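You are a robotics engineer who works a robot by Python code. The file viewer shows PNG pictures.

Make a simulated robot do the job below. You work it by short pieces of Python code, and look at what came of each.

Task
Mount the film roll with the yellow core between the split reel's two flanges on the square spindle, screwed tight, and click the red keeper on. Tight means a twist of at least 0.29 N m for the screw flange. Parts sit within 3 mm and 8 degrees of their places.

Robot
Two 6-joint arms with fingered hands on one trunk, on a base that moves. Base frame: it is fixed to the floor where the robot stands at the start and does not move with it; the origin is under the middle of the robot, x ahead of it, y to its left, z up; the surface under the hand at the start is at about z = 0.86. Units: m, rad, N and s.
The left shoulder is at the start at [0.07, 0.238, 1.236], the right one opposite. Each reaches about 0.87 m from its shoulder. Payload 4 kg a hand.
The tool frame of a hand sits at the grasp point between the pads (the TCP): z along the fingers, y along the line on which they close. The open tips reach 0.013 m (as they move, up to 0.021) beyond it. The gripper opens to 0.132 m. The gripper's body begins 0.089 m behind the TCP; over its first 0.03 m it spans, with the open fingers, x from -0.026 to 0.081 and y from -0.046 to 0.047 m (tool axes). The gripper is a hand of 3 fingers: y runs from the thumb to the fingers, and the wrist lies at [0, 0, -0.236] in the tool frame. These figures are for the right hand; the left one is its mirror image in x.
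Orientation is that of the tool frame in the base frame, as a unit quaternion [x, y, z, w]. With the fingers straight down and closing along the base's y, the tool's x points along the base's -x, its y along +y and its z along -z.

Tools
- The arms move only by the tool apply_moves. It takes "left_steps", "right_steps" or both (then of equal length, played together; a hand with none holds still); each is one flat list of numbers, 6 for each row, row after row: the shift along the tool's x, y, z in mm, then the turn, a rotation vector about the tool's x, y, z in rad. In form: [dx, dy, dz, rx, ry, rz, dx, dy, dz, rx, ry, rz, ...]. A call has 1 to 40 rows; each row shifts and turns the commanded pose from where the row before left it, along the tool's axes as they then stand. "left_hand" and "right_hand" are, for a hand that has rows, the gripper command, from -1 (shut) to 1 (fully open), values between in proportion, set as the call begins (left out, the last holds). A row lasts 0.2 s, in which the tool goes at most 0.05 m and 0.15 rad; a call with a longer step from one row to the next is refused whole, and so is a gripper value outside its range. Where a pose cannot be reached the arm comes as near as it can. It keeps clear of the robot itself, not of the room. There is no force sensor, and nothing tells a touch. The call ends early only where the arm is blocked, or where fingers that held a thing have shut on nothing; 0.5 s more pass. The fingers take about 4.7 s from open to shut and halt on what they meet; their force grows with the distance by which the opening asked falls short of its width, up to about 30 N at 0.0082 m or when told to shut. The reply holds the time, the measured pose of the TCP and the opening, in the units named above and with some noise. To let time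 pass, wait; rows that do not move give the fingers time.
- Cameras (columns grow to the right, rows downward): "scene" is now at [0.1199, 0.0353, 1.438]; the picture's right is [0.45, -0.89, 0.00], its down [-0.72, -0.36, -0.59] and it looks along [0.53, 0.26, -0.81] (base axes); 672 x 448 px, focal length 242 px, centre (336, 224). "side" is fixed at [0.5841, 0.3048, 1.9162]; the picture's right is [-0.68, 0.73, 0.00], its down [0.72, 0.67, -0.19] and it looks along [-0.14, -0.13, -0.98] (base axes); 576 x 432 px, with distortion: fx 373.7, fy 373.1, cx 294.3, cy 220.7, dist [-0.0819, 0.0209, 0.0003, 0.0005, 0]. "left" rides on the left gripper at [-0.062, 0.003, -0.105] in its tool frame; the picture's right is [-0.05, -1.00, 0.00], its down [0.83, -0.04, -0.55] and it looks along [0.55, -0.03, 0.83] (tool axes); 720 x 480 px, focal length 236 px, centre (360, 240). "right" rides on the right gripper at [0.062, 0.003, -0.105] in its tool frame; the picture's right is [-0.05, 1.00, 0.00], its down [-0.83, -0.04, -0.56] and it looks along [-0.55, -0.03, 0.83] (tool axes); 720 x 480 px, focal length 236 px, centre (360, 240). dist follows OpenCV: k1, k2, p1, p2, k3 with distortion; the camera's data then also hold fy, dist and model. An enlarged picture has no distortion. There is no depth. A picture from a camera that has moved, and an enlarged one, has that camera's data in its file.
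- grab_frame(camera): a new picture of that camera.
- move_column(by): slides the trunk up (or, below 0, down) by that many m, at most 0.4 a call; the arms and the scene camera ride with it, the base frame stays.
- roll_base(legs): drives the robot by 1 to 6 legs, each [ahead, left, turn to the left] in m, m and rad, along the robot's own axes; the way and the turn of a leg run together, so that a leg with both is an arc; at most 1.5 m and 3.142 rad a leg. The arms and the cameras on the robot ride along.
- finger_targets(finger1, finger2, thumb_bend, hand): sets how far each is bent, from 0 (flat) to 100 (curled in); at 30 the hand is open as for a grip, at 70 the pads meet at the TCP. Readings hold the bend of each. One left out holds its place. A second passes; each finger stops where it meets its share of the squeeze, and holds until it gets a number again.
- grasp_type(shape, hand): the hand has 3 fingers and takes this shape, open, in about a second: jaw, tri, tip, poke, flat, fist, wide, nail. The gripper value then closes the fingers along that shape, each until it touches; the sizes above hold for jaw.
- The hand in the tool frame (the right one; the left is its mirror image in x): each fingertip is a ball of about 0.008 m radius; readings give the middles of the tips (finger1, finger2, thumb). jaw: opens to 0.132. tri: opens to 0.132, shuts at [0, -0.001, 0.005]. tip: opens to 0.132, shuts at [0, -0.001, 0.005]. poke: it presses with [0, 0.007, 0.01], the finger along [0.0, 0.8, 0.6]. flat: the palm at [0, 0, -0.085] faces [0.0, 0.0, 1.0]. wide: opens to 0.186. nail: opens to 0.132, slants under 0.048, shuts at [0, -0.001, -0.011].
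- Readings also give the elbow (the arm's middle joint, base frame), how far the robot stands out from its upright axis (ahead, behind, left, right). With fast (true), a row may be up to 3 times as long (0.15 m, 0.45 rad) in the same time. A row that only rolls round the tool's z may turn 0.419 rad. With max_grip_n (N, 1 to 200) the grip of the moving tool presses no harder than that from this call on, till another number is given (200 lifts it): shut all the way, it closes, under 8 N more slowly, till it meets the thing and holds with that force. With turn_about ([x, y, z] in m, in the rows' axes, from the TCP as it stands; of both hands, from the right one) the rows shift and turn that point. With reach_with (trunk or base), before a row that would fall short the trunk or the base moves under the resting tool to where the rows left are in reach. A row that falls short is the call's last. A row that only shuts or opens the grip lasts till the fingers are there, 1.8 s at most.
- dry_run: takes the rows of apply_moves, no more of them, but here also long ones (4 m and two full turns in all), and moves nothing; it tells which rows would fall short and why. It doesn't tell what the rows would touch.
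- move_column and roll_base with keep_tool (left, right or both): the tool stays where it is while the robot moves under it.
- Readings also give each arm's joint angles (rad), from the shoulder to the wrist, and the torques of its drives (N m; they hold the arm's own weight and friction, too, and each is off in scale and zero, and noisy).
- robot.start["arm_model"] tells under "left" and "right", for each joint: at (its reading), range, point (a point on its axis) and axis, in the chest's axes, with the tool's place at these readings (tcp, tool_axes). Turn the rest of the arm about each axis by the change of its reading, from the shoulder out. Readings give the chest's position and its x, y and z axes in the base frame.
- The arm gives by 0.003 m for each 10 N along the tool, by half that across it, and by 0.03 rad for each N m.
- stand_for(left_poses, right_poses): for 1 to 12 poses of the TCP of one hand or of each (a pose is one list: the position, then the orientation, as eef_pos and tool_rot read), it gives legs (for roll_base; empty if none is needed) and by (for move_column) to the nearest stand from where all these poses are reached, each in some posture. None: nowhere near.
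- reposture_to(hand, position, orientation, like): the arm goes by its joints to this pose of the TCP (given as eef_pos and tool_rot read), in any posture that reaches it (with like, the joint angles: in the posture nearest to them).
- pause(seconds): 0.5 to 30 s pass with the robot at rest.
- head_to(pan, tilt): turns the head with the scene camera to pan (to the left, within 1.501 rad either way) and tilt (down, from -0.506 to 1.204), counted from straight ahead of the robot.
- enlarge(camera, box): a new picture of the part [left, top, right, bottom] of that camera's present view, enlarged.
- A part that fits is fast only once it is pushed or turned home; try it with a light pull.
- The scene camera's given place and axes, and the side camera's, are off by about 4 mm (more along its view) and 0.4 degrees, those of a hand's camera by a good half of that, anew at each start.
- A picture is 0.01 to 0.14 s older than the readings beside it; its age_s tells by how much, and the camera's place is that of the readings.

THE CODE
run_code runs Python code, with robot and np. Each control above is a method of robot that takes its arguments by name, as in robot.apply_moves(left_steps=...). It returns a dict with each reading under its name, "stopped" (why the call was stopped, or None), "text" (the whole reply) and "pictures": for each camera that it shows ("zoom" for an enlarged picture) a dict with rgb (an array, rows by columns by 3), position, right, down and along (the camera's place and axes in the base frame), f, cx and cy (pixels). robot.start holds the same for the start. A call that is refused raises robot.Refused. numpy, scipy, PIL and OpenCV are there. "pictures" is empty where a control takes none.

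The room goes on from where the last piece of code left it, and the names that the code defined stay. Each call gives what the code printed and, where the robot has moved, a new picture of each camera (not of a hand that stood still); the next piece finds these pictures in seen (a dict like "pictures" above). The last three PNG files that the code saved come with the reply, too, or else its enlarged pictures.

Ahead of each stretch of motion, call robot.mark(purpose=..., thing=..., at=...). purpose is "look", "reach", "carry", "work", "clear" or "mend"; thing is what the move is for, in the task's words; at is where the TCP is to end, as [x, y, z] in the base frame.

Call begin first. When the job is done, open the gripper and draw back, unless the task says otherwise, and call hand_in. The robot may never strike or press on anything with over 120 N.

Request:
begin()

```text
The code runs in /workdir/runs/start0.
clock: 0.0
left_eef_pos: [0.3504, 0.3525, 1.1012]
left_tool_rot: [0.001, 1.0, -0.001, -0.001]
left_opening: 0.1318
left_shape: jaw
left_bend: [30.0, 30.0, 30.0]
left_fingertips: [[-0.0117, 0.0746, 0.0046], [0.012, 0.0743, 0.0047], [0.0007, -0.0751, 0.0039]]
left_joint angles: [0.106, 2.138, 0.0, 2.293, -1.061, 1.293, -0.953]
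left_joint torques: [5.27, 13.3, -0.61, -4.68, 0.01, -0.07, 0.0]
left_elbow: [0.0792, 0.5064, 1.4104]
right_eef_pos: [0.6225, -0.0122, 1.2302]
right_tool_rot: [0.0, 1.0, -0.001, -0.001]
right_opening: 0.1319
right_shape: jaw
right_bend: [30.0, 30.0, 30.0]
right_fingertips: [[0.0119, 0.0745, 0.005], [-0.0124, 0.0738, 0.0054], [-0.0001, -0.0742, 0.0038]]
right_joint angles: [1.948, -0.36, 0.0, 0.047, 0.141, -1.967, -1.18]
right_joint torques: [12.37, 3.77, -0.28, 7.73, -0.09, -0.14, 0.22]
right_elbow: [0.3386, -0.1251, 1.3717]
trunk travel left (down, up): [-0.682, 0.258]
robot x, y, heading: [-0.0004, -0.0012, -0.001]
stands out: [0.671, 0.235, 0.591, 0.307]
chest position: [0.0022, 0.0006, 1.236]
chest axes: [[1.0, 0.0, -0.0025], [0.0, 1.0, -0.0014], [0.0025, 0.0014, 1.0]]
head pan, tilt: [0.466, 0.939]
at 0 s; pictures: scene, right, left, side
```

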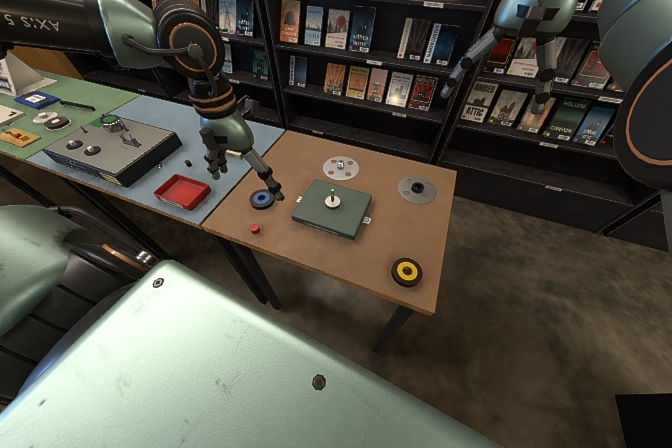

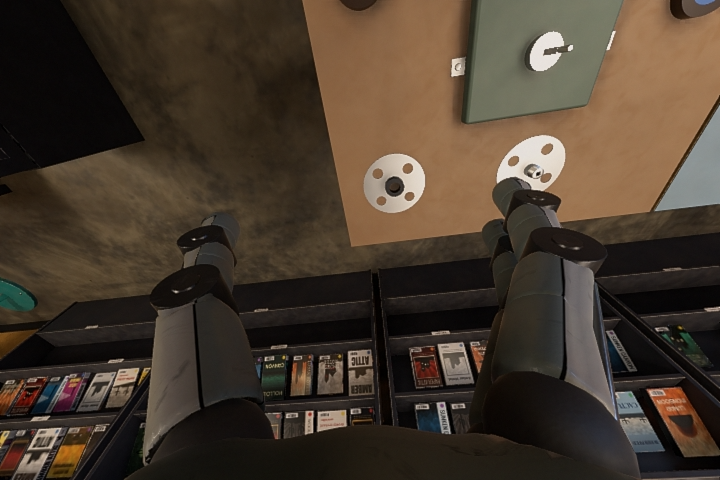

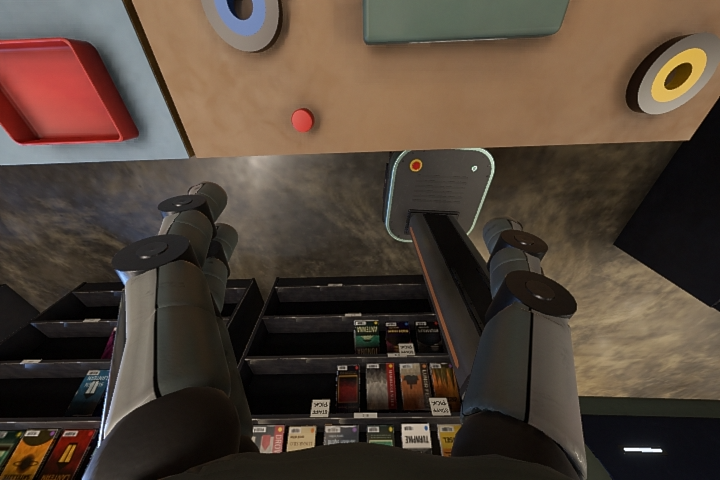

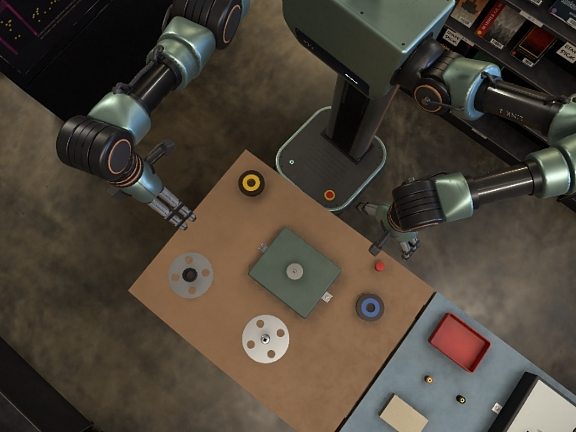

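```python
import numpy as np, cv2
from PIL import Image
print(robot.start.keys())
print(robot.start['arm_model'])
for k,v in robot.start['pictures'].items():
    print(k,{a:b for a,b in v.items() if a!='rgb'})
Z={}
def enl(cam,box,name):
    r=robot.enlarge(camera=cam,box=box)
    p=r['pictures']['zoom']; Z[name]=p
    Image.fromarray(p['rgb']).save(name+'.png')
    print(name,p['rgb'].shape,{a:b for a,b in p.items() if a!='rgb'})
    return p
enl('scene',[310,145,370,185],'s_f1')
enl('scene',[387,168,447,208],'s_f2')
enl('scene',[303,180,363,220],'s_sp')
```

```text
dict_keys(['stopped', 'text', 'clock', 'left_eef_pos', 'left_tool_rot', 'left_opening', 'left_shape', 'left_bend', 'left_fingertips', 'left_joint angles', 'left_joint torques', 'left_elbow', 'right_eef_pos', 'right_tool_rot', 'right_opening', 'right_shape', 'right_bend', 'right_fingertips', 'right_joint angles', 'right_joint torques', 'right_elbow', 'trunk travel left (down, up)', 'robot x, y, heading', 'stands out', 'chest position', 'chest axes', 'head pan, tilt', 'pictures', 'arm_model'])
{'left': {'at': [0.10716, 2.13733, 0.0, 2.29284, -1.06064, 1.29381, -0.95225], 'range': [[-1.15192, 2.96706], [-0.40143, 2.56563], [0.0, 0.0], [0.03491, 2.51327], [-2.86234, 2.86234], [-2.00713, 2.00713], [-3.00197, 3.00197]], 'point': [[0.0669, 0.1661, 0.0008], [0.0669, 0.2359, 0.0009], [0.0612, 0.317, 0.0524], [0.0778, 0.5061, 0.1756], [0.1753, 0.4688, 0.1624], [0.3437, 0.3493, 0.1042], [0.3439, 0.3494, 0.0492]], 'axis': [[0.0, -1.0, -0.0014], [0.994, -0.0002, 0.1094], [0.0, 0.0, 0.0], [0.0923, 0.5379, -0.838], [-0.7848, 0.5573, 0.2713], [0.5799, 0.8147, 0.004], [-0.0042, -0.002, 1.0]], 'slides': [False, False, False, False, False, False, False], 'tcp': [0.3447, 0.3497, -0.1321], 'tool_axes': [[-1.0, 0.0001, -0.0042],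 [0.0001, 1.0, 0.002], [0.0042, 0.002, -1.0]]}, 'right': {'at': [1.94744, -0.36024, 0.0, 0.04695, 0.14102, -1.96751, -1.17897], 'range': [[-1.15192, 2.96706], [-0.40143, 2.56563], [0.0, 0.0], [0.03491, 2.51327], [-2.86234, 2.86234], [-2.00713, 2.00713], [-3.00197, 3.00197]], 'point': [[0.0669, -0.1696, 0.0004], [0.0669, -0.2394, 0.0003], [0.1504, -0.2056, 0.0336], [0.3344, -0.1266, 0.1393], [0.4326, -0.0906, 0.1514], [0.6152, -0.0152, 0.2351], [0.6154, -0.0151, 0.1801]], 'axis': [[0.0, -1.0, -0.0014], [0.3702, 0.0013, -0.9289], [0.0, 0.0, 0.0], [0.3274, -0.936, 0.1292], [0.851, 0.3515, 0.3902], [0.3819, -0.9242, -0.0002], [0.0038, 0.0018, -1.0]], 'slides': [False, False, False, False, False, False, False], 'tcp': [0.6161, -0.0148, -0.0013], 'tool_axes': [[-1.0, 0.0, -0.0038], [0.0, 1.0, 0.0018], [0.0038, 0.0018, -1.0]]}}
scene {'position': array([0.1199, 0.0353, 1.438 ]), 'right': array([ 4.492e-01, -8.934e-01,  1.000e-04]), 'down': array([-0.7224, -0.3633, -0.5884]), 'along': array([ 0.5257,  0.2642, -0.8086]), 'f': 242.1, 'cx': 336.0, 'cy': 224.0, 'age_s': 0.052}
right {'position': array([ 0.5613, -0.0083,  1.3345]), 'right': array([ 5.280e-02,  9.986e-01, -8.000e-04]), 'down': array([ 0.8308, -0.0434,  0.5548]), 'along': array([ 0.554 , -0.0299, -0.8319]), 'f': 235.6, 'cx': 360.0, 'cy': 240.0, 'age_s': 0.045}
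left {'position': array([0.4115, 0.3561, 1.2065]), 'right': array([ 0.0515, -0.9987,  0.0016]), 'down': array([-0.8303, -0.0419,  0.5558]), 'along': array([-0.555 , -0.03  , -0.8313]), 'f': 235.6, 'cx': 360.0, 'cy': 240.0, 'age_s': 0.038}
side {'position': array([0.5841, 0.3048, 1.9162]), 'right': array([-0.679 ,  0.7342,  0.    ]), 'down': array([ 0.7201,  0.666 , -0.1946]), 'along': array([-0.1428, -0.1321, -0.9809]), 'f': 373.7, 'cx': 294.3, 'cy': 220.7, 'fy': 373.1, 'dist': array([-0.0819,  0.0209,  0.0003,  0.0005,  0.    ]), 'model': 'radial', 'age_s': 0.052}
s_f1 (448, 672, 3) {'position': array([0.1199, 0.0353, 1.438 ]), 'right': array([ 4.492e-01, -8.934e-01,  1.000e-04]), 'down': array([-0.7224, -0.3633, -0.5884]), 'along': array([ 0.5257,  0.2642, -0.8086]), 'f': 2711.9, 'cx': 291.2, 'cy': 884.8, 'age_s': 0.052}
s_f2 (448, 672, 3) {'position': array([0.1199, 0.0353, 1.438 ]), 'right': array([ 4.492e-01, -8.934e-01,  1.000e-04]), 'down': array([-0.7224, -0.3633, -0.5884]), 'along': array([ 0.5257,  0.2642, -0.8086]), 'f': 2711.9, 'cx': -571.2, 'cy': 627.2, 'age_s': 0.052}
s_sp (448, 672, 3) {'position': array([0.1199, 0.0353, 1.438 ]), 'right': array([ 4.492e-01, -8.934e-01,  1.000e-04]), 'down': array([-0.7224, -0.3633, -0.5884]), 'along': array([ 0.5257,  0.2642, -0.8086]), 'f': 2711.9, 'cx': 369.6, 'cy': 492.8, 'age_s': 0.052}
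at 0 s; pictures: s_f1.png, s_f2.png, s_sp.png
```

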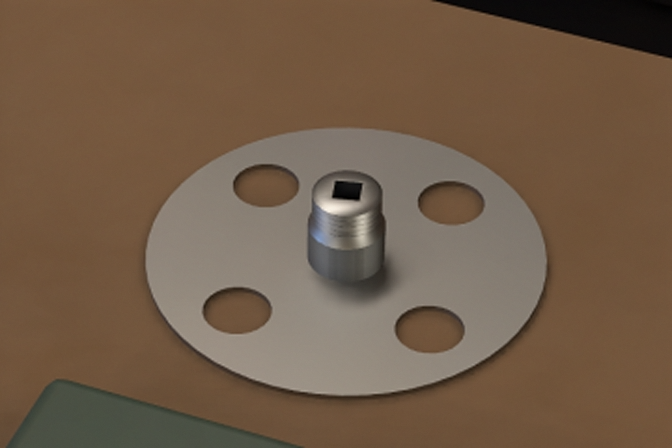

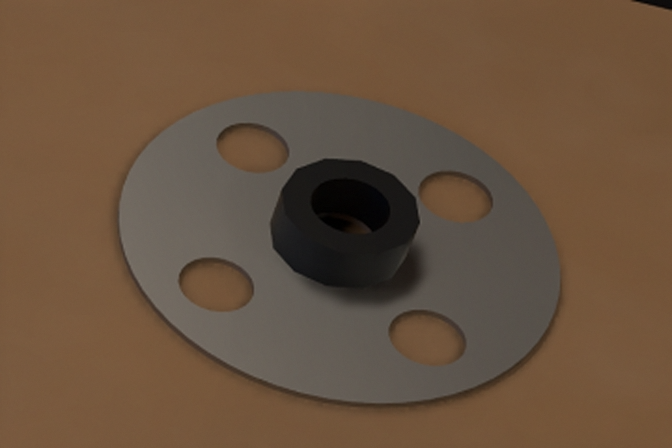

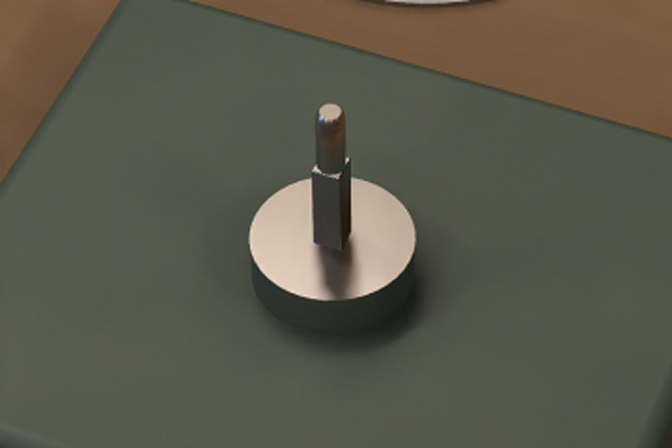

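```python
enl('scene',[377,252,437,292],'s_roll')
enl('scene',[234,215,276,243],'s_keep')
enl('scene',[282,170,387,240],'s_base')
```

```text
s_roll (448, 672, 3) {'position': array([0.1199, 0.0353, 1.438 ]), 'right': array([ 4.492e-01, -8.934e-01,  1.000e-04]), 'down': array([-0.7224, -0.3633, -0.5884]), 'along': array([ 0.5257,  0.2642, -0.8086]), 'f': 2711.9, 'cx': -459.2, 'cy': -313.6, 'age_s': 0.052}
s_keep (448, 672, 3) {'position': array([0.1199, 0.0353, 1.438 ]), 'right': array([ 4.492e-01, -8.934e-01,  1.000e-04]), 'down': array([-0.7224, -0.3633, -0.5884]), 'along': array([ 0.5257,  0.2642, -0.8086]), 'f': 3874.1, 'cx': 1632.0, 'cy': 144.0, 'age_s': 0.052}
s_base (448, 672, 3) {'position': array([0.1199, 0.0353, 1.438 ]), 'right': array([ 4.492e-01, -8.934e-01,  1.000e-04]), 'down': array([-0.7224, -0.3633, -0.5884]), 'along': array([ 0.5257,  0.2642, -0.8086]), 'f': 1549.6, 'cx': 345.6, 'cy': 345.6, 'age_s': 0.052}
at 0 s; pictures: s_roll.png, s_keep.png, s_base.png
```

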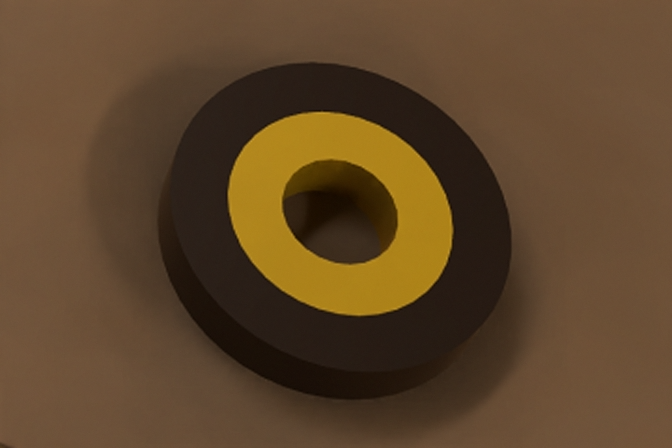

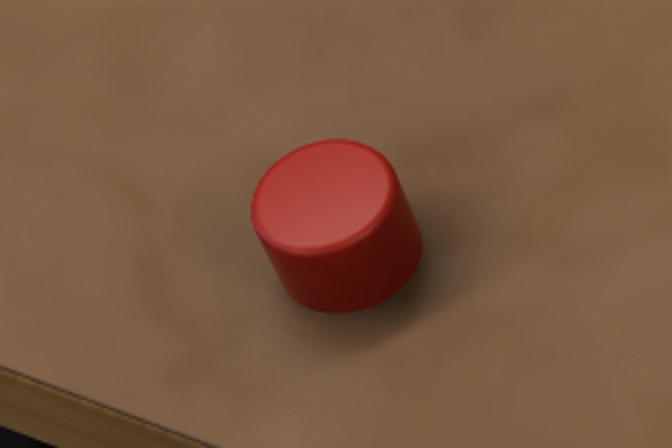

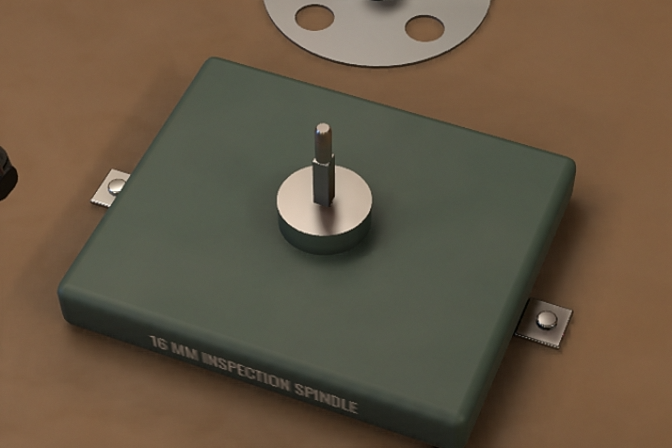

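```python
enl('side',[230,312,302,366],'d_f1')
enl('side',[155,248,227,302],'d_f2')
enl('side',[259,244,331,298],'d_sp')
```

```text
d_f1 (435, 576, 3) {'position': array([0.5841, 0.3048, 1.9162]), 'right': array([-0.679 ,  0.7342,  0.    ]), 'down': array([ 0.7201,  0.666 , -0.1946]), 'along': array([-0.1428, -0.1321, -0.9809]), 'f': 2913.2, 'cx': 512.0, 'cy': -716.1, 'age_s': 0.052}
d_f2 (435, 576, 3) {'position': array([0.5841, 0.3048, 1.9162]), 'right': array([-0.679 ,  0.7342,  0.    ]), 'down': array([ 0.7201,  0.666 , -0.1946]), 'along': array([-0.1428, -0.1321, -0.9809]), 'f': 2910.0, 'cx': 1101.4, 'cy': -211.1, 'age_s': 0.052}
d_sp (435, 576, 3) {'position': array([0.5841, 0.3048, 1.9162]), 'right': array([-0.679 ,  0.7342,  0.    ]), 'down': array([ 0.7201,  0.666 , -0.1946]), 'along': array([-0.1428, -0.1321, -0.9809]), 'f': 2977.0, 'cx': 282.7, 'cy': -185.0, 'age_s': 0.052}
at 0 s; pictures: d_f1.png, d_f2.png, d_sp.png
```

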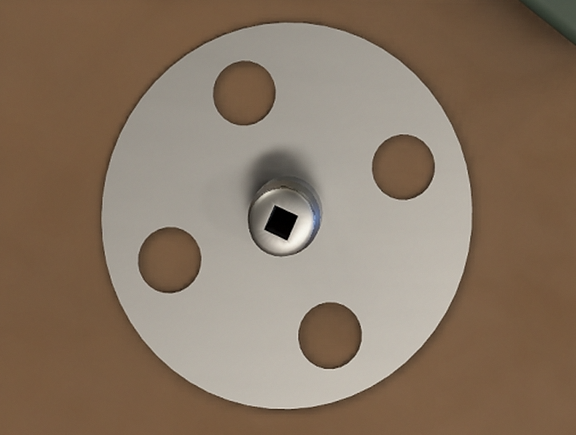

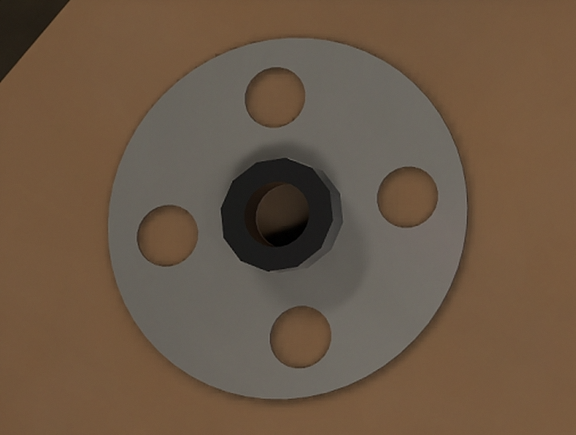

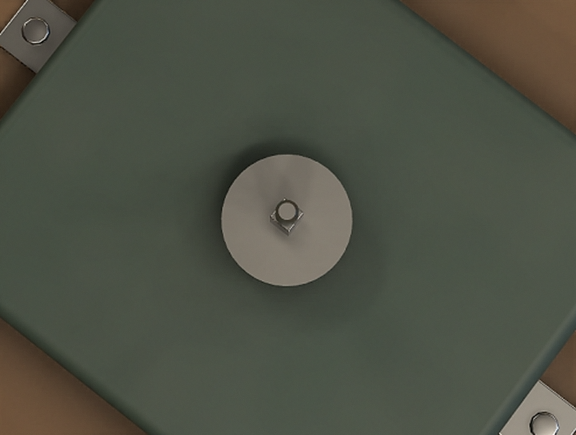

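```python
enl('right',[480,128,585,198],'r_f1')
enl('right',[342,148,447,218],'r_f2')
enl('right',[500,16,605,86],'r_sp')
```

```text
r_f1 (480, 720, 3) {'position': array([ 0.5613, -0.0083,  1.3345]), 'right': array([ 5.280e-02,  9.986e-01, -8.000e-04]), 'down': array([ 0.8308, -0.0434,  0.5548]), 'along': array([ 0.554 , -0.0299, -0.8319]), 'f': 1615.6, 'cx': -822.9, 'cy': 768.0, 'age_s': 0.045}
r_f2 (480, 720, 3) {'position': array([ 0.5613, -0.0083,  1.3345]), 'right': array([ 5.280e-02,  9.986e-01, -8.000e-04]), 'down': array([ 0.8308, -0.0434,  0.5548]), 'along': array([ 0.554 , -0.0299, -0.8319]), 'f': 1615.6, 'cx': 123.4, 'cy': 630.9, 'age_s': 0.045}
r_sp (480, 720, 3) {'position': array([ 0.5613, -0.0083,  1.3345]), 'right': array([ 5.280e-02,  9.986e-01, -8.000e-04]), 'down': array([ 0.8308, -0.0434,  0.5548]), 'along': array([ 0.554 , -0.0299, -0.8319]), 'f': 1615.6, 'cx': -960.0, 'cy': 1536.0, 'age_s': 0.045}
at 0 s; pictures: r_f1.png, r_f2.png, r_sp.png
```

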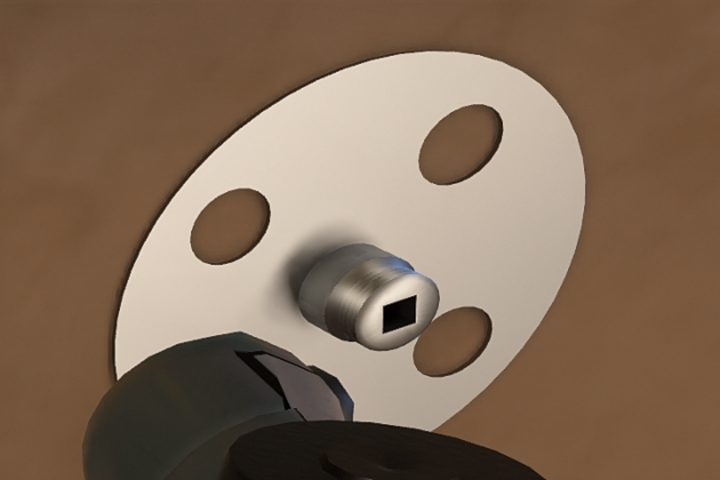

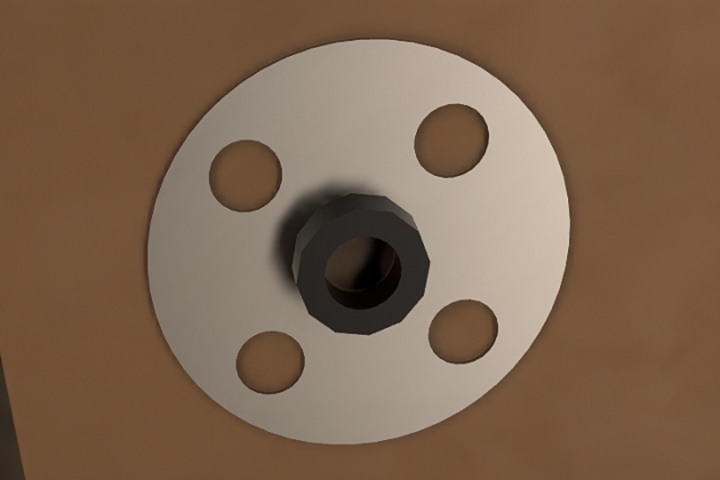

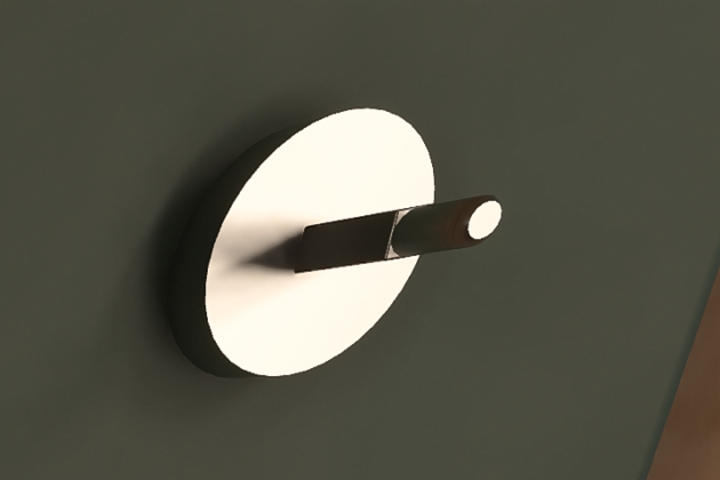

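```python
enl('side',[216,156,288,210],'d_roll')
enl('side',[344,240,416,294],'d_keep')
enl('left',[272,100,332,140],'l_keep')
enl('left',[594,30,720,120],'l_roll')
```

```text
d_roll (435, 576, 3) {'position': array([0.5841, 0.3048, 1.9162]), 'right': array([-0.679 ,  0.7342,  0.    ]), 'down': array([ 0.7201,  0.666 , -0.1946]), 'along': array([-0.1428, -0.1321, -0.9809]), 'f': 2969.8, 'cx': 626.1, 'cy': 519.1, 'age_s': 0.052}
d_keep (435, 576, 3) {'position': array([0.5841, 0.3048, 1.9162]), 'right': array([-0.679 ,  0.7342,  0.    ]), 'down': array([ 0.7201,  0.666 , -0.1946]), 'along': array([-0.1428, -0.1321, -0.9809]), 'f': 2937.9, 'cx': -391.5, 'cy': -150.4, 'age_s': 0.052}
l_keep (480, 720, 3) {'position': array([0.4115, 0.3561, 1.2065]), 'right': array([ 0.0515, -0.9987,  0.0016]), 'down': array([-0.8303, -0.0419,  0.5558]), 'along': array([-0.555 , -0.03  , -0.8313]), 'f': 2827.3, 'cx': 1056.0, 'cy': 1680.0, 'age_s': 0.038}
l_roll (480, 720, 3) {'position': array([0.4115, 0.3561, 1.2065]), 'right': array([ 0.0515, -0.9987,  0.0016]), 'down': array([-0.8303, -0.0419,  0.5558]), 'along': array([-0.555 , -0.03  , -0.8313]), 'f': 1256.6, 'cx': -1200.0, 'cy': 1120.0, 'age_s': 0.038}
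at 0 s; pictures: d_keep.png, l_keep.png, l_roll.png
```

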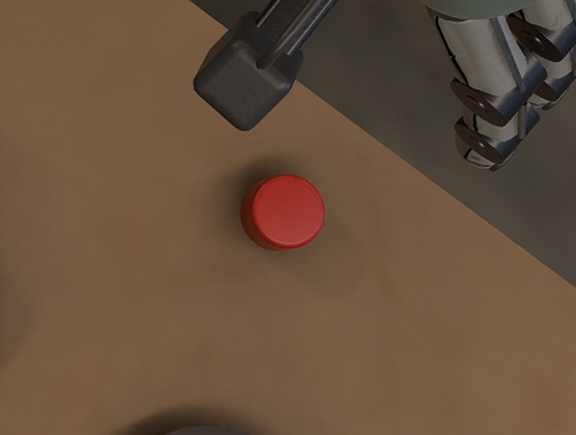

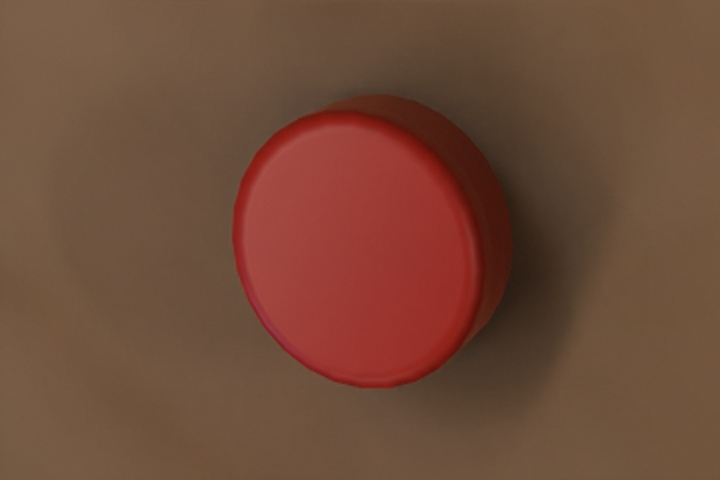

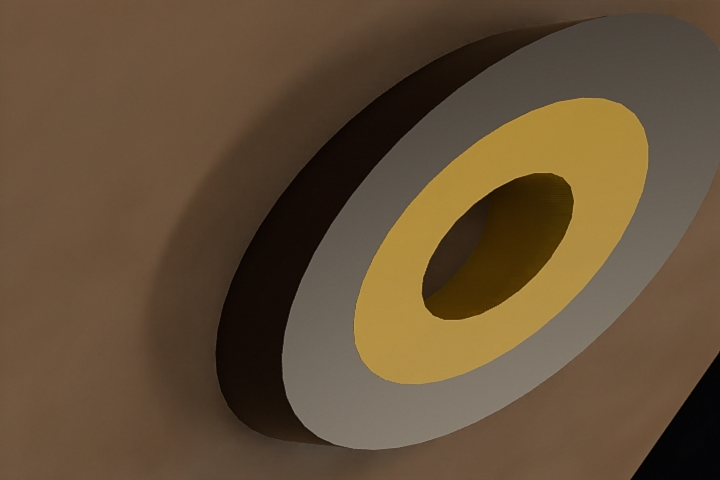

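```python
from scipy.spatial.transform import Rotation as Rot
from scipy.optimize import least_squares
from scipy import ndimage as ndi
def camR(p):
    M=np.stack([p['right'],p['down'],p['along']],1).astype(float)
    U,S,Vt=np.linalg.svd(M); return U@Vt
def ray(p,uv):
    d=camR(p)@np.array([(uv[0]-p['cx'])/p['f'],(uv[1]-p['cy'])/p['f'],1.0]); return np.array(p['position'],float),d/np.linalg.norm(d)
def onz(p,uv,z):
    o,d=ray(p,uv); return o+d*(z-o[2])/d[2]
def proj(p,X):
    X=np.atleast_2d(X); c=(X-p['position'])@camR(p)
    return np.stack([p['cx']+p['f']*c[:,0]/c[:,2],p['cy']+p['f']*c[:,1]/c[:,2]],1)
def tri(obs):
    A=np.zeros((3,3));b=np.zeros(3);rs=[]
    for p,uv in obs:
        if isinstance(p,str): p=Z[p]
        o,d=ray(p,uv);M=np.eye(3)-np.outer(d,d);A+=M;b+=M@o;rs.append((o,M))
    X=np.linalg.solve(A,b)
    return X,[round(float(np.linalg.norm(M@(X-o)))*1000,1) for o,M in rs]
np.set_printoptions(precision=4,suppress=True,linewidth=160)
print('hub top',tri([('s_f1',(347,190)),('d_f1',(281,222.5)),('r_f1',(399.5,314))]))
print('nut top',tri([('s_f2',(350,205)),('d_f2',(277,215)),('r_f2',(363,273))]))
print('sp top',tri([('s_sp',(330,111)),('d_sp',(287,210)),('r_sp',(485,220))]))
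print('sp plate',tri([('s_sp',(332.5,238)),('d_sp',(287,220)),('r_sp',(320,243))]))
print('keeper top',tri([('s_keep',(324,195)),('d_keep',(288.5,211)),('l_keep',(356,250))]))
print('roll top',tri([('s_roll',(340,212)),('l_roll',(497,247))]))
Image.fromarray(Z['d_roll']['rgb']).save('d_roll.png')
```

```text
hub top (array([0.7261, 0.3258, 0.8838]), [4.8, 3.0, 2.0])
nut top (array([0.7447, 0.0521, 0.871 ]), [3.1, 1.5, 1.6])
sp top (array([0.5387, 0.2611, 0.9475]), [3.8, 2.9, 1.1])
sp plate (array([0.5385, 0.2611, 0.9001]), [4.1, 2.9, 1.4])
keeper top (array([0.3681, 0.4259, 0.8762]), [5.0, 3.9, 1.1])
roll top (array([ 0.4353, -0.0073,  0.8784]), [1.1, 1.1])
at 0 s; pictures: d_roll.png
```

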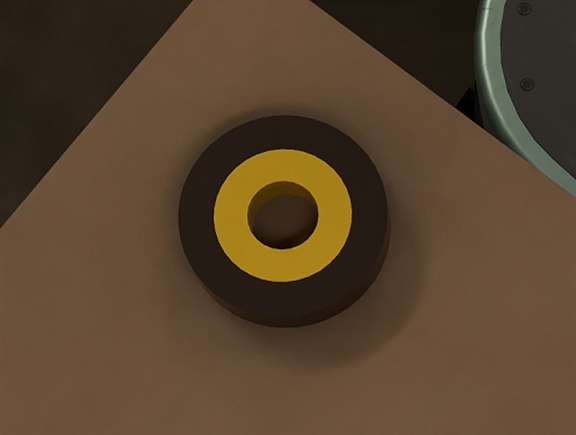

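```python
def enq(cam,box,name):
    r=robot.enlarge(camera=cam,box=[float(b) for b in box]); p=r['pictures']['zoom']; p['cam']=cam; Z[name]=p; return p
for n in Z: Z[n]['cam']={'s':'scene','d':'side','r':'right','l':'left'}[n[0]]
enq('scene',[232,179,292,219],'s_blue'); enq('side',[334,280,406,334],'d_blue'); enq('left',[190,0,295,70],'l_blue'); enq('right',[660,0,720,40],'r_blue')
def circ(c,r,n=90,a0=0,a1=2*np.pi):
    a=np.linspace(a0,a1,n,endpoint=False); return np.stack([c[0]+r*np.cos(a),c[1]+r*np.sin(a),np.full(n,c[2])],1)
def edges(p,uv,w,closed=True,sig=1.0):
    im=ndi.gaussian_filter(p['rgb'].astype(float),(sig,sig,0)); H,W=im.shape[:2]
    t=np.roll(uv,-1,0)-np.roll(uv,1,0) if closed else np.gradient(uv,axis=0)
    nrm=np.stack([t[:,1],-t[:,0]],1); nrm/=np.linalg.norm(nrm,axis=1)[:,None]
    s=np.arange(-w,w+.01,.25); out=[]
    for q,nn in zip(uv,nrm):
        P=q+s[:,None]*nn
        if P.min()<2 or P[:,0].max()>W-3 or P[:,1].max()>H-3: continue
        v=np.stack([ndi.map_coordinates(im[...,k],[P[:,1]-.5,P[:,0]-.5],order=1) for k in range(3)],1)
        g=ndi.gaussian_filter1d(np.linalg.norm(np.gradient(v,axis=0),axis=1),2); i=g.argmax()
        if 0<i<len(s)-1 and g[i]>0.4: out.append(P[i])
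    return np.array(out)
def fitc(p,uv,z):
    P=np.array([onz(p,q,z) for q in uv])[:,:2]
    best=None; rng=np.random.default_rng(0)
    for it in range(200):
        S=P[rng.choice(len(P),3,replace=False)]
        A=np.c_[2*S,np.ones(3)]
        try: x=np.linalg.solve(A,(S**2).sum(1))
        except: continue
        r=np.sqrt(x[2]+x[0]**2+x[1]**2); e=np.abs(np.linalg.norm(P-x[:2],axis=1)-r); sc=np.minimum(e,0.0003).sum()
        if best is None or sc<best[0]: best=(sc,np.r_[x[:2],r])
    f=lambda x:(np.linalg.norm(P-x[:2],axis=1)-x[2])*1000
    x=least_squares(f,best[1],loss='cauchy',f_scale=.1,x_scale=1e-3).x
    return x,np.abs(f(x))<0.25
def getc(name,cuv,r,z,w=10):
    p=Z[name] if isinstance(name,str) else name
    c=onz(p,cuv,z) if len(cuv)==2 else np.array(cuv)
    for ww in (w,3):
        uv=edges(p,proj(p,circ(c,r)),ww); x,ok=fitc(p,uv,z); c=np.r_[x[:2],z]; r=x[2]
    return c,r,uv[ok]
OBS=[]
def add(feat,name,cuv,r,z,w=10):
    c,r,uv=getc(name,cuv,r,z,w); OBS.append((feat,name,uv,c,r)); print(feat,name,c,round(r*1000,2),len(uv))
add('f1','s_f1',(346,256),.0675,.861,14); add('f1','d_f1',(287,214),.0675,.861,14); add('f1','r_f1',(347,290),.0675,.861,20)
for k,(a,b,c) in enumerate([((266,185),(330,335),(452,342)),((451,203),(170,260),None),((430,329),(244,93),(230,227)),((237,310),(403,167),(461,145))]):
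    add('f1h%d'%k,'s_f1',a,.011,.861,6); add('f1h%d'%k,'d_f1',b,.011,.861,6)
    if c: add('f1h%d'%k,'r_f1',c,.011,.861,6)
add('f2','s_f2',(338,243),.0675,.861,14); add('f2','d_f2',(288,217),.0675,.861,14); add('f2','r_f2',(358,256),.0675,.861,14)
for k,(a,b,c) in enumerate([((253,147),(300,337),(463,332)),((456,197),(167,235),(270,363)),((427,337),(275,97),(245,176)),((216,284),(407,197),(452,141))]):
    add('f2h%d'%k,'s_f2',a,.011,.861,6); add('f2h%d'%k,'d_f2',b,.011,.861,6); add('f2h%d'%k,'r_f2',c,.011,.861,6)
add('pl','s_sp',(332,238),.022,.902,8); add('pl','d_sp',(287,220),.022,.902,8); add('pl','r_sp',(320,245),.022,.902,12)
add('yc','s_roll',(340,212),.025,.877,8); add('yc','d_roll',(283,215),.025,.877,8); add('yc','l_roll',(497,247),.025,.877,12)
def sheet(names,fn,cols=2,ov=True):
    ims=[]
    for n in names:
        im=Z[n]['rgb'].copy()
        if ov:
            for f,nn,uv,c,r in OBS:
                if nn==n:
                    for q in uv: cv2.circle(im,(int(q[0]),int(q[1])),1,(0,255,0),-1)
        B=np.zeros((480,720,3),np.uint8); h,w=min(480,im.shape[0]),min(720,im.shape[1]); B[:h,:w]=im[:h,:w]; ims.append(B)
    while len(ims)%cols: ims.append(np.zeros((480,720,3),np.uint8))
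    Image.fromarray(np.vstack([np.hstack(ims[i:i+cols]) for i in range(0,len(ims),cols)])).save(fn)
sheet(['s_blue','d_blue','l_blue','r_blue'],'a.png'); sheet(['s_f1','s_f2','r_f1','r_f2'],'b.png')
```

```text
f1 s_f1 [0.7229 0.319  0.861 ] 63.18 70
f1 d_f1 [0.7251 0.3288 0.861 ] 64.29 90
f1 r_f1 [0.7245 0.3257 0.861 ] 63.83 64
f1h0 s_f1 [0.7417 0.3569 0.861 ] 10.72 90
f1h0 d_f1 [0.7443 0.3675 0.861 ] 10.95 90
f1h0 r_f1 [0.7436 0.3641 0.861 ] 10.84 79
f1h1 s_f1 [0.7608 0.2998 0.861 ] 10.73 90
f1h1 d_f1 [0.7639 0.3096 0.861 ] 10.95 90
f1h2 s_f1 [0.704 0.281 0.861] 10.74 90
f1h2 d_f1 [0.7061 0.29   0.861 ] 10.96 90
f1h2 r_f1 [0.7056 0.2873 0.861 ] 10.84 90
f1h3 s_f1 [0.6849 0.3381 0.861 ] 10.73 90
f1h3 d_f1 [0.6864 0.3479 0.861 ] 10.95 90
f1h3 r_f1 [0.6861 0.3447 0.861 ] 10.83 90
f2 s_f2 [0.7401 0.0484 0.861 ] 63.58 51
f2 d_f2 [0.7438 0.0544 0.861 ] 64.28 90
f2 r_f2 [0.7433 0.0532 0.861 ] 64.0 90
f2h0 s_f2 [0.7668 0.082  0.861 ] 10.77 90
f2h0 d_f2 [0.7705 0.0884 0.861 ] 10.98 90
f2h0 r_f2 [0.7698 0.087  0.861 ] 10.86 90
f2h1 s_f2 [0.7739 0.022  0.861 ] 10.77 89
f2h1 d_f2 [0.7779 0.0277 0.861 ] 10.98 90
f2h1 r_f2 [0.7771 0.0266 0.861 ] 10.89 90
f2h2 s_f2 [0.7143 0.0152 0.861 ] 10.79 90
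f2h2 d_f2 [0.7172 0.0204 0.861 ] 10.98 90
f2h2 r_f2 [0.7167 0.0194 0.861 ] 10.88 90
f2h3 s_f2 [0.7073 0.0751 0.861 ] 10.77 90
f2h3 d_f2 [0.7098 0.0811 0.861 ] 10.97 90
f2h3 r_f2 [0.7094 0.0798 0.861 ] 10.87 90
pl s_sp [0.5381 0.2564 0.902 ] 21.76 83
pl d_sp [0.538 0.264 0.902] 22.11 90
pl r_sp [0.5386 0.2613 0.902 ] 21.98 84
yc s_roll [ 0.4351 -0.0069  0.877 ] 24.77 90
yc d_roll [ 0.4348 -0.0035  0.877 ] 25.12 90
yc l_roll [ 0.436  -0.0099  0.877 ] 25.39 90
at 0 s; pictures: a.png, b.png
```

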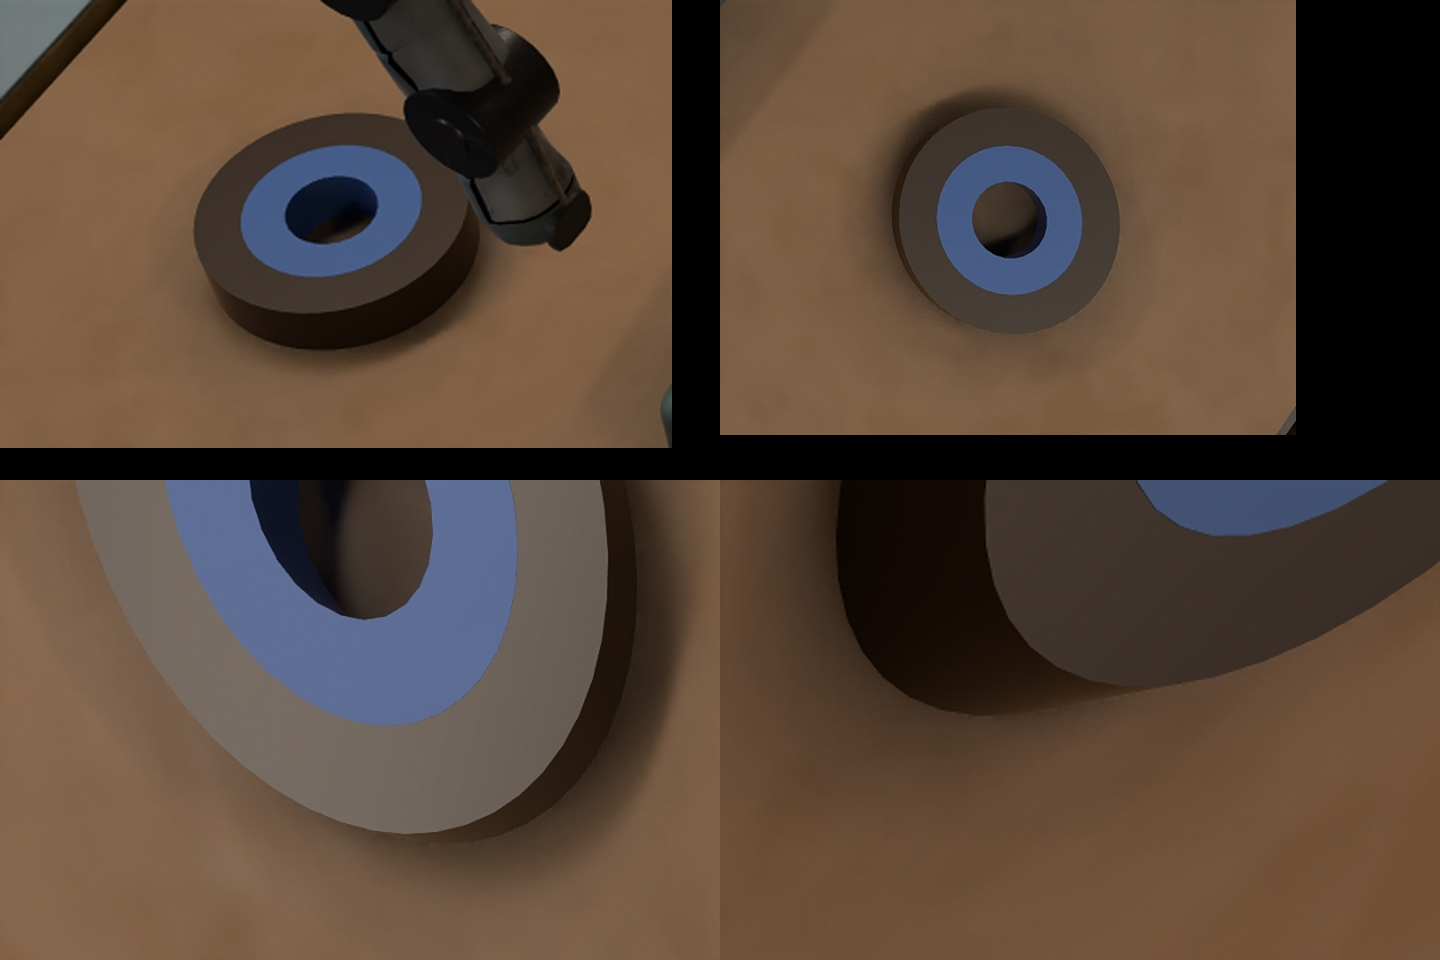

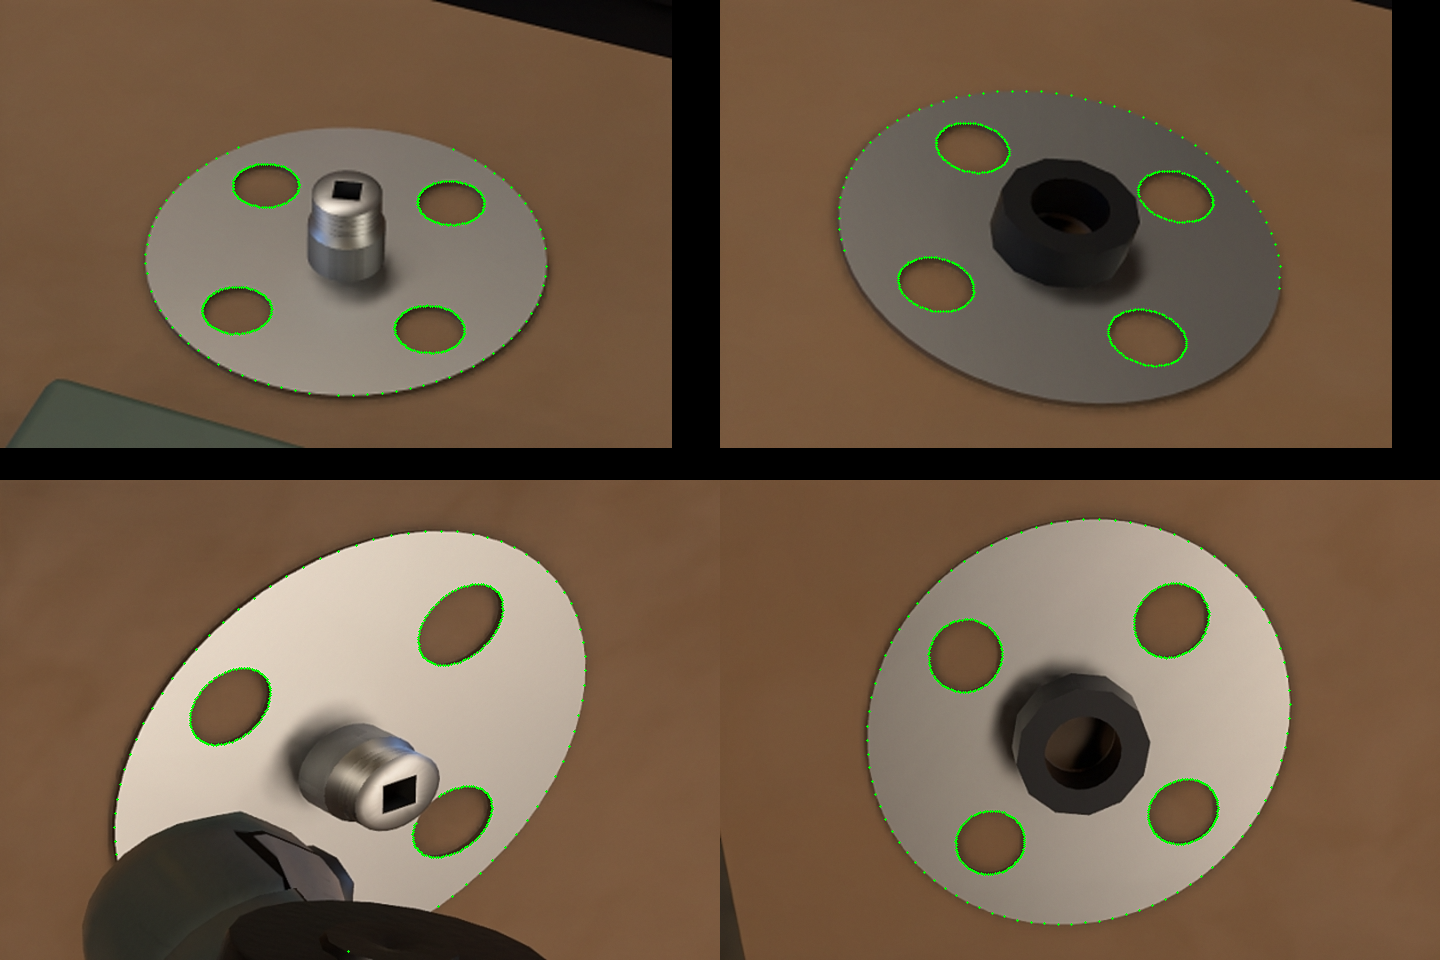

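```python
add('bc','s_blue',(331,210),.025,.877,8); add('bc','d_blue',(289.5,220),.025,.877,8)
def addpts(feat,name,pts,z,w=4):
    p=Z[name]; x,ok=fitc(p,np.array(pts,float),z)
    c=np.r_[x[:2],z]; uv=edges(p,proj(p,circ(c,x[2],180)),w); x,ok=fitc(p,uv,z)
    OBS.append((feat,name,uv[ok],np.r_[x[:2],z],x[2])); print(feat,name,x,ok.sum(),len(uv))
addpts('bc','l_blue',[(166,4),(390,245),(517,60)],.877,6)
add('yi','s_roll',(340,212),.013,.877,6); add('yi','d_roll',(283,215),.013,.877,5); add('yi','l_roll',(497,247),.013,.877,10)
PTS={'sptop':[('s_sp',(330,111.5)),('d_sp',(287,210)),('r_sp',(485,220))],
     'hubtop':[('s_f1',(347.3,190.3)),('d_f1',(281.2,222.7)),('r_f1',(399.5,314.3))],
     'keeptop':[('s_keep',(324,195)),('d_keep',(288.5,211)),('l_keep',(357,249))]}
def corr(p,d):
    q=dict(p); R=Rot.from_rotvec(d[3:]).as_matrix(); M=camR(p)@R
    q['position']=np.array(p['position'])+camR(p)@d[:3]; q['right'],q['down'],q['along']=M.T; return q
def onzv(p,uv,z):
    uv=np.atleast_2d(uv).astype(float); d=np.c_[(uv[:,0]-p['cx'])/p['f'],(uv[:,1]-p['cy'])/p['f'],np.ones(len(uv))]@camR(p).T
    return p['position']+d*((z-p['position'][2])/d[:,2])[:,None]
cams=['scene','side','right','left']; feats=sorted({o[0] for o in OBS})
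x0=[np.zeros(24)]
for f in feats:
    o=[o for o in OBS if o[0]==f][0]; x0.append(np.r_[o[3],o[4]])
for k,v in PTS.items(): x0.append(tri(v)[0])
x0=np.concatenate(x0)
def unpack(x):
    D={c:x[6*i:6*i+6] for i,c in enumerate(cams)}; F={f:x[24+4*i:28+4*i] for i,f in enumerate(feats)}
    b=24+4*len(feats); P={k:x[b+3*i:b+3*i+3] for i,k in enumerate(PTS)}; return D,F,P
def res(x):
    D,F,P=unpack(x); r=[]; C={n:corr(Z[n],D[Z[n]['cam']]) for n in Z}
    for c in cams:
        s=1 if c in('scene','side') else .55
        r.append(D[c]/(s*np.array([.003,.003,.005,.005,.005,.005])))
    for f,n,uv,_,_ in OBS:
        X=onzv(C[n],uv,F[f][2]); r.append((np.linalg.norm(X[:,:2]-F[f][:2],axis=1)-F[f][3])/.0006)
    for k,v in PTS.items():
        for n,uv in v: r.append((proj(C[n],P[k])[0]-uv)/(1.0 if k!='keeptop' else 3))
    for g in ('f1','f2'):
        r.append(np.array([(F[g+'h%d'%k][2]-F[g][2])/.0001 for k in range(4)]))
    r.append(np.array([(F['f1'][2]-F['f2'][2])/.0004,(F['yc'][2]-F['bc'][2])/.0001,(F['yc'][2]-F['yi'][2])/.0001]))
    return np.concatenate(r)
sol=least_squares(res,x0,x_scale=1e-3); D,F,P=unpack(sol.x)
print(sol.cost,len(sol.fun))
for d in (D,F,P):
    for k,v in d.items(): print(k,v)
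```

```text
bc s_blue [0.4709 0.4708 0.877 ] 24.63 90
bc d_blue [0.4694 0.4818 0.877 ] 25.06 90
bc l_blue [0.4717 0.4797 0.0252] 94 94
yi s_roll [ 0.4351 -0.0069  0.877 ] 12.74 90
yi d_roll [ 0.4348 -0.0035  0.877 ] 12.92 90
yi l_roll [ 0.436  -0.0099  0.877 ] 13.05 90
16.30371565637467 3637
scene [-0.002   0.0001 -0.0052  0.006  -0.004  -0.0032]
side [-0.002  -0.001   0.0049 -0.0008  0.0007  0.0014]
right [ 0.0003  0.0006 -0.0024 -0.0009  0.0019  0.0023]
left [-0.     -0.001   0.0017 -0.0001 -0.0013 -0.0019]
bc [0.4706 0.4788 0.8799 0.0249]
f1 [0.7242 0.3264 0.8656 0.0638]
f1h0 [0.7432 0.3648 0.8656 0.0108]
f1h1 [0.7626 0.3074 0.8656 0.0108]
f1h2 [0.7052 0.288  0.8656 0.0108]
f1h3 [0.6858 0.3454 0.8656 0.0108]
f2 [0.7423 0.0544 0.8656 0.0637]
f2h0 [0.7687 0.0881 0.8656 0.0109]
f2h1 [0.776  0.0279 0.8656 0.0109]
f2h2 [0.7158 0.0208 0.8656 0.0109]
f2h3 [0.7086 0.0809 0.8656 0.0108]
pl [0.5385 0.2624 0.9056 0.0219]
yc [ 0.4357 -0.0029  0.8799  0.0249]
yi [ 0.4357 -0.0029  0.8799  0.0128]
sptop [0.5385 0.2623 0.9527]
hubtop [0.7242 0.3264 0.8916]
keeptop [0.3684 0.4259 0.8819]
at 0 s; pictures: none, as the robot has not moved
```

```python
def C(n): return corr(Z[n],D[Z[n]['cam']])
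def boxat(cam,X,half):
    p=robot.grab_frame(camera=cam)['pictures'][cam]; q=corr(p,D[cam]); u,v=proj(q,X)[0]
    if cam=='side':
        x=(u-p['cx'])/p['f']; y=(v-p['cy'])/p['f']; r2=x*x+y*y; k=1+p['dist'][0]*r2+p['dist'][1]*r2*r2; u=p['cx']+p['f']*x*k; v=p['cy']+p['fy']*y*k
    H,W=p['rgb'].shape[:2]; hh=half*H/W
    u=np.clip(u,half,W-half); v=np.clip(v,hh,H-hh)
    return [u-half,v-hh,u+half,v+hh]
def crop(n,uv,half,sc):
    im=Z[n]['rgb']; u,v=int(uv[0]),int(uv[1])
    M=np.array([[sc,0,(half-u+.5)*sc-.5],[0,sc,(half-v+.5)*sc-.5]],float)
    return cv2.warpAffine(im,M,(2*half*sc,2*half*sc),flags=cv2.INTER_CUBIC)
def ortho(p,c,half,N=600):
    s=(np.arange(N)+.5)/N*2*half-half
    X=np.stack(np.broadcast_arrays(c[0]+s[None,:],c[1]-s[:,None],np.full((N,N),c[2])),-1).reshape(-1,3)
    uv=proj(p,X).reshape(N,N,2).astype(np.float32)-.5
    return cv2.remap(p['rgb'],uv[...,0],uv[...,1],cv2.INTER_CUBIC)
def gam(im,g=.6): return (255*(im/255.)**g).astype(np.uint8)
sp=F['pl'][:3]
row1=np.hstack([ortho(C(n),[sp[0],sp[1],sp[2]+.027],.0125,500) for n in('s_sp','d_sp','r_sp')])
row2=np.hstack([ortho(C(n),P['hubtop'],.0125,500) for n in('s_f1','d_f1','r_f1')])
row3=np.hstack([ortho(C(n),sp,.0125,500) for n in('s_sp','d_sp','r_sp')])
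Image.fromarray(gam(np.vstack([row1,row2,row3]))).save('a.png')
Image.fromarray(gam(np.hstack([crop('s_sp',(331,180),90,4),crop('s_f1',(347,225),90,4)]))).save('b.png')
```

```text
at 0 s; pictures: a.png, b.png
```

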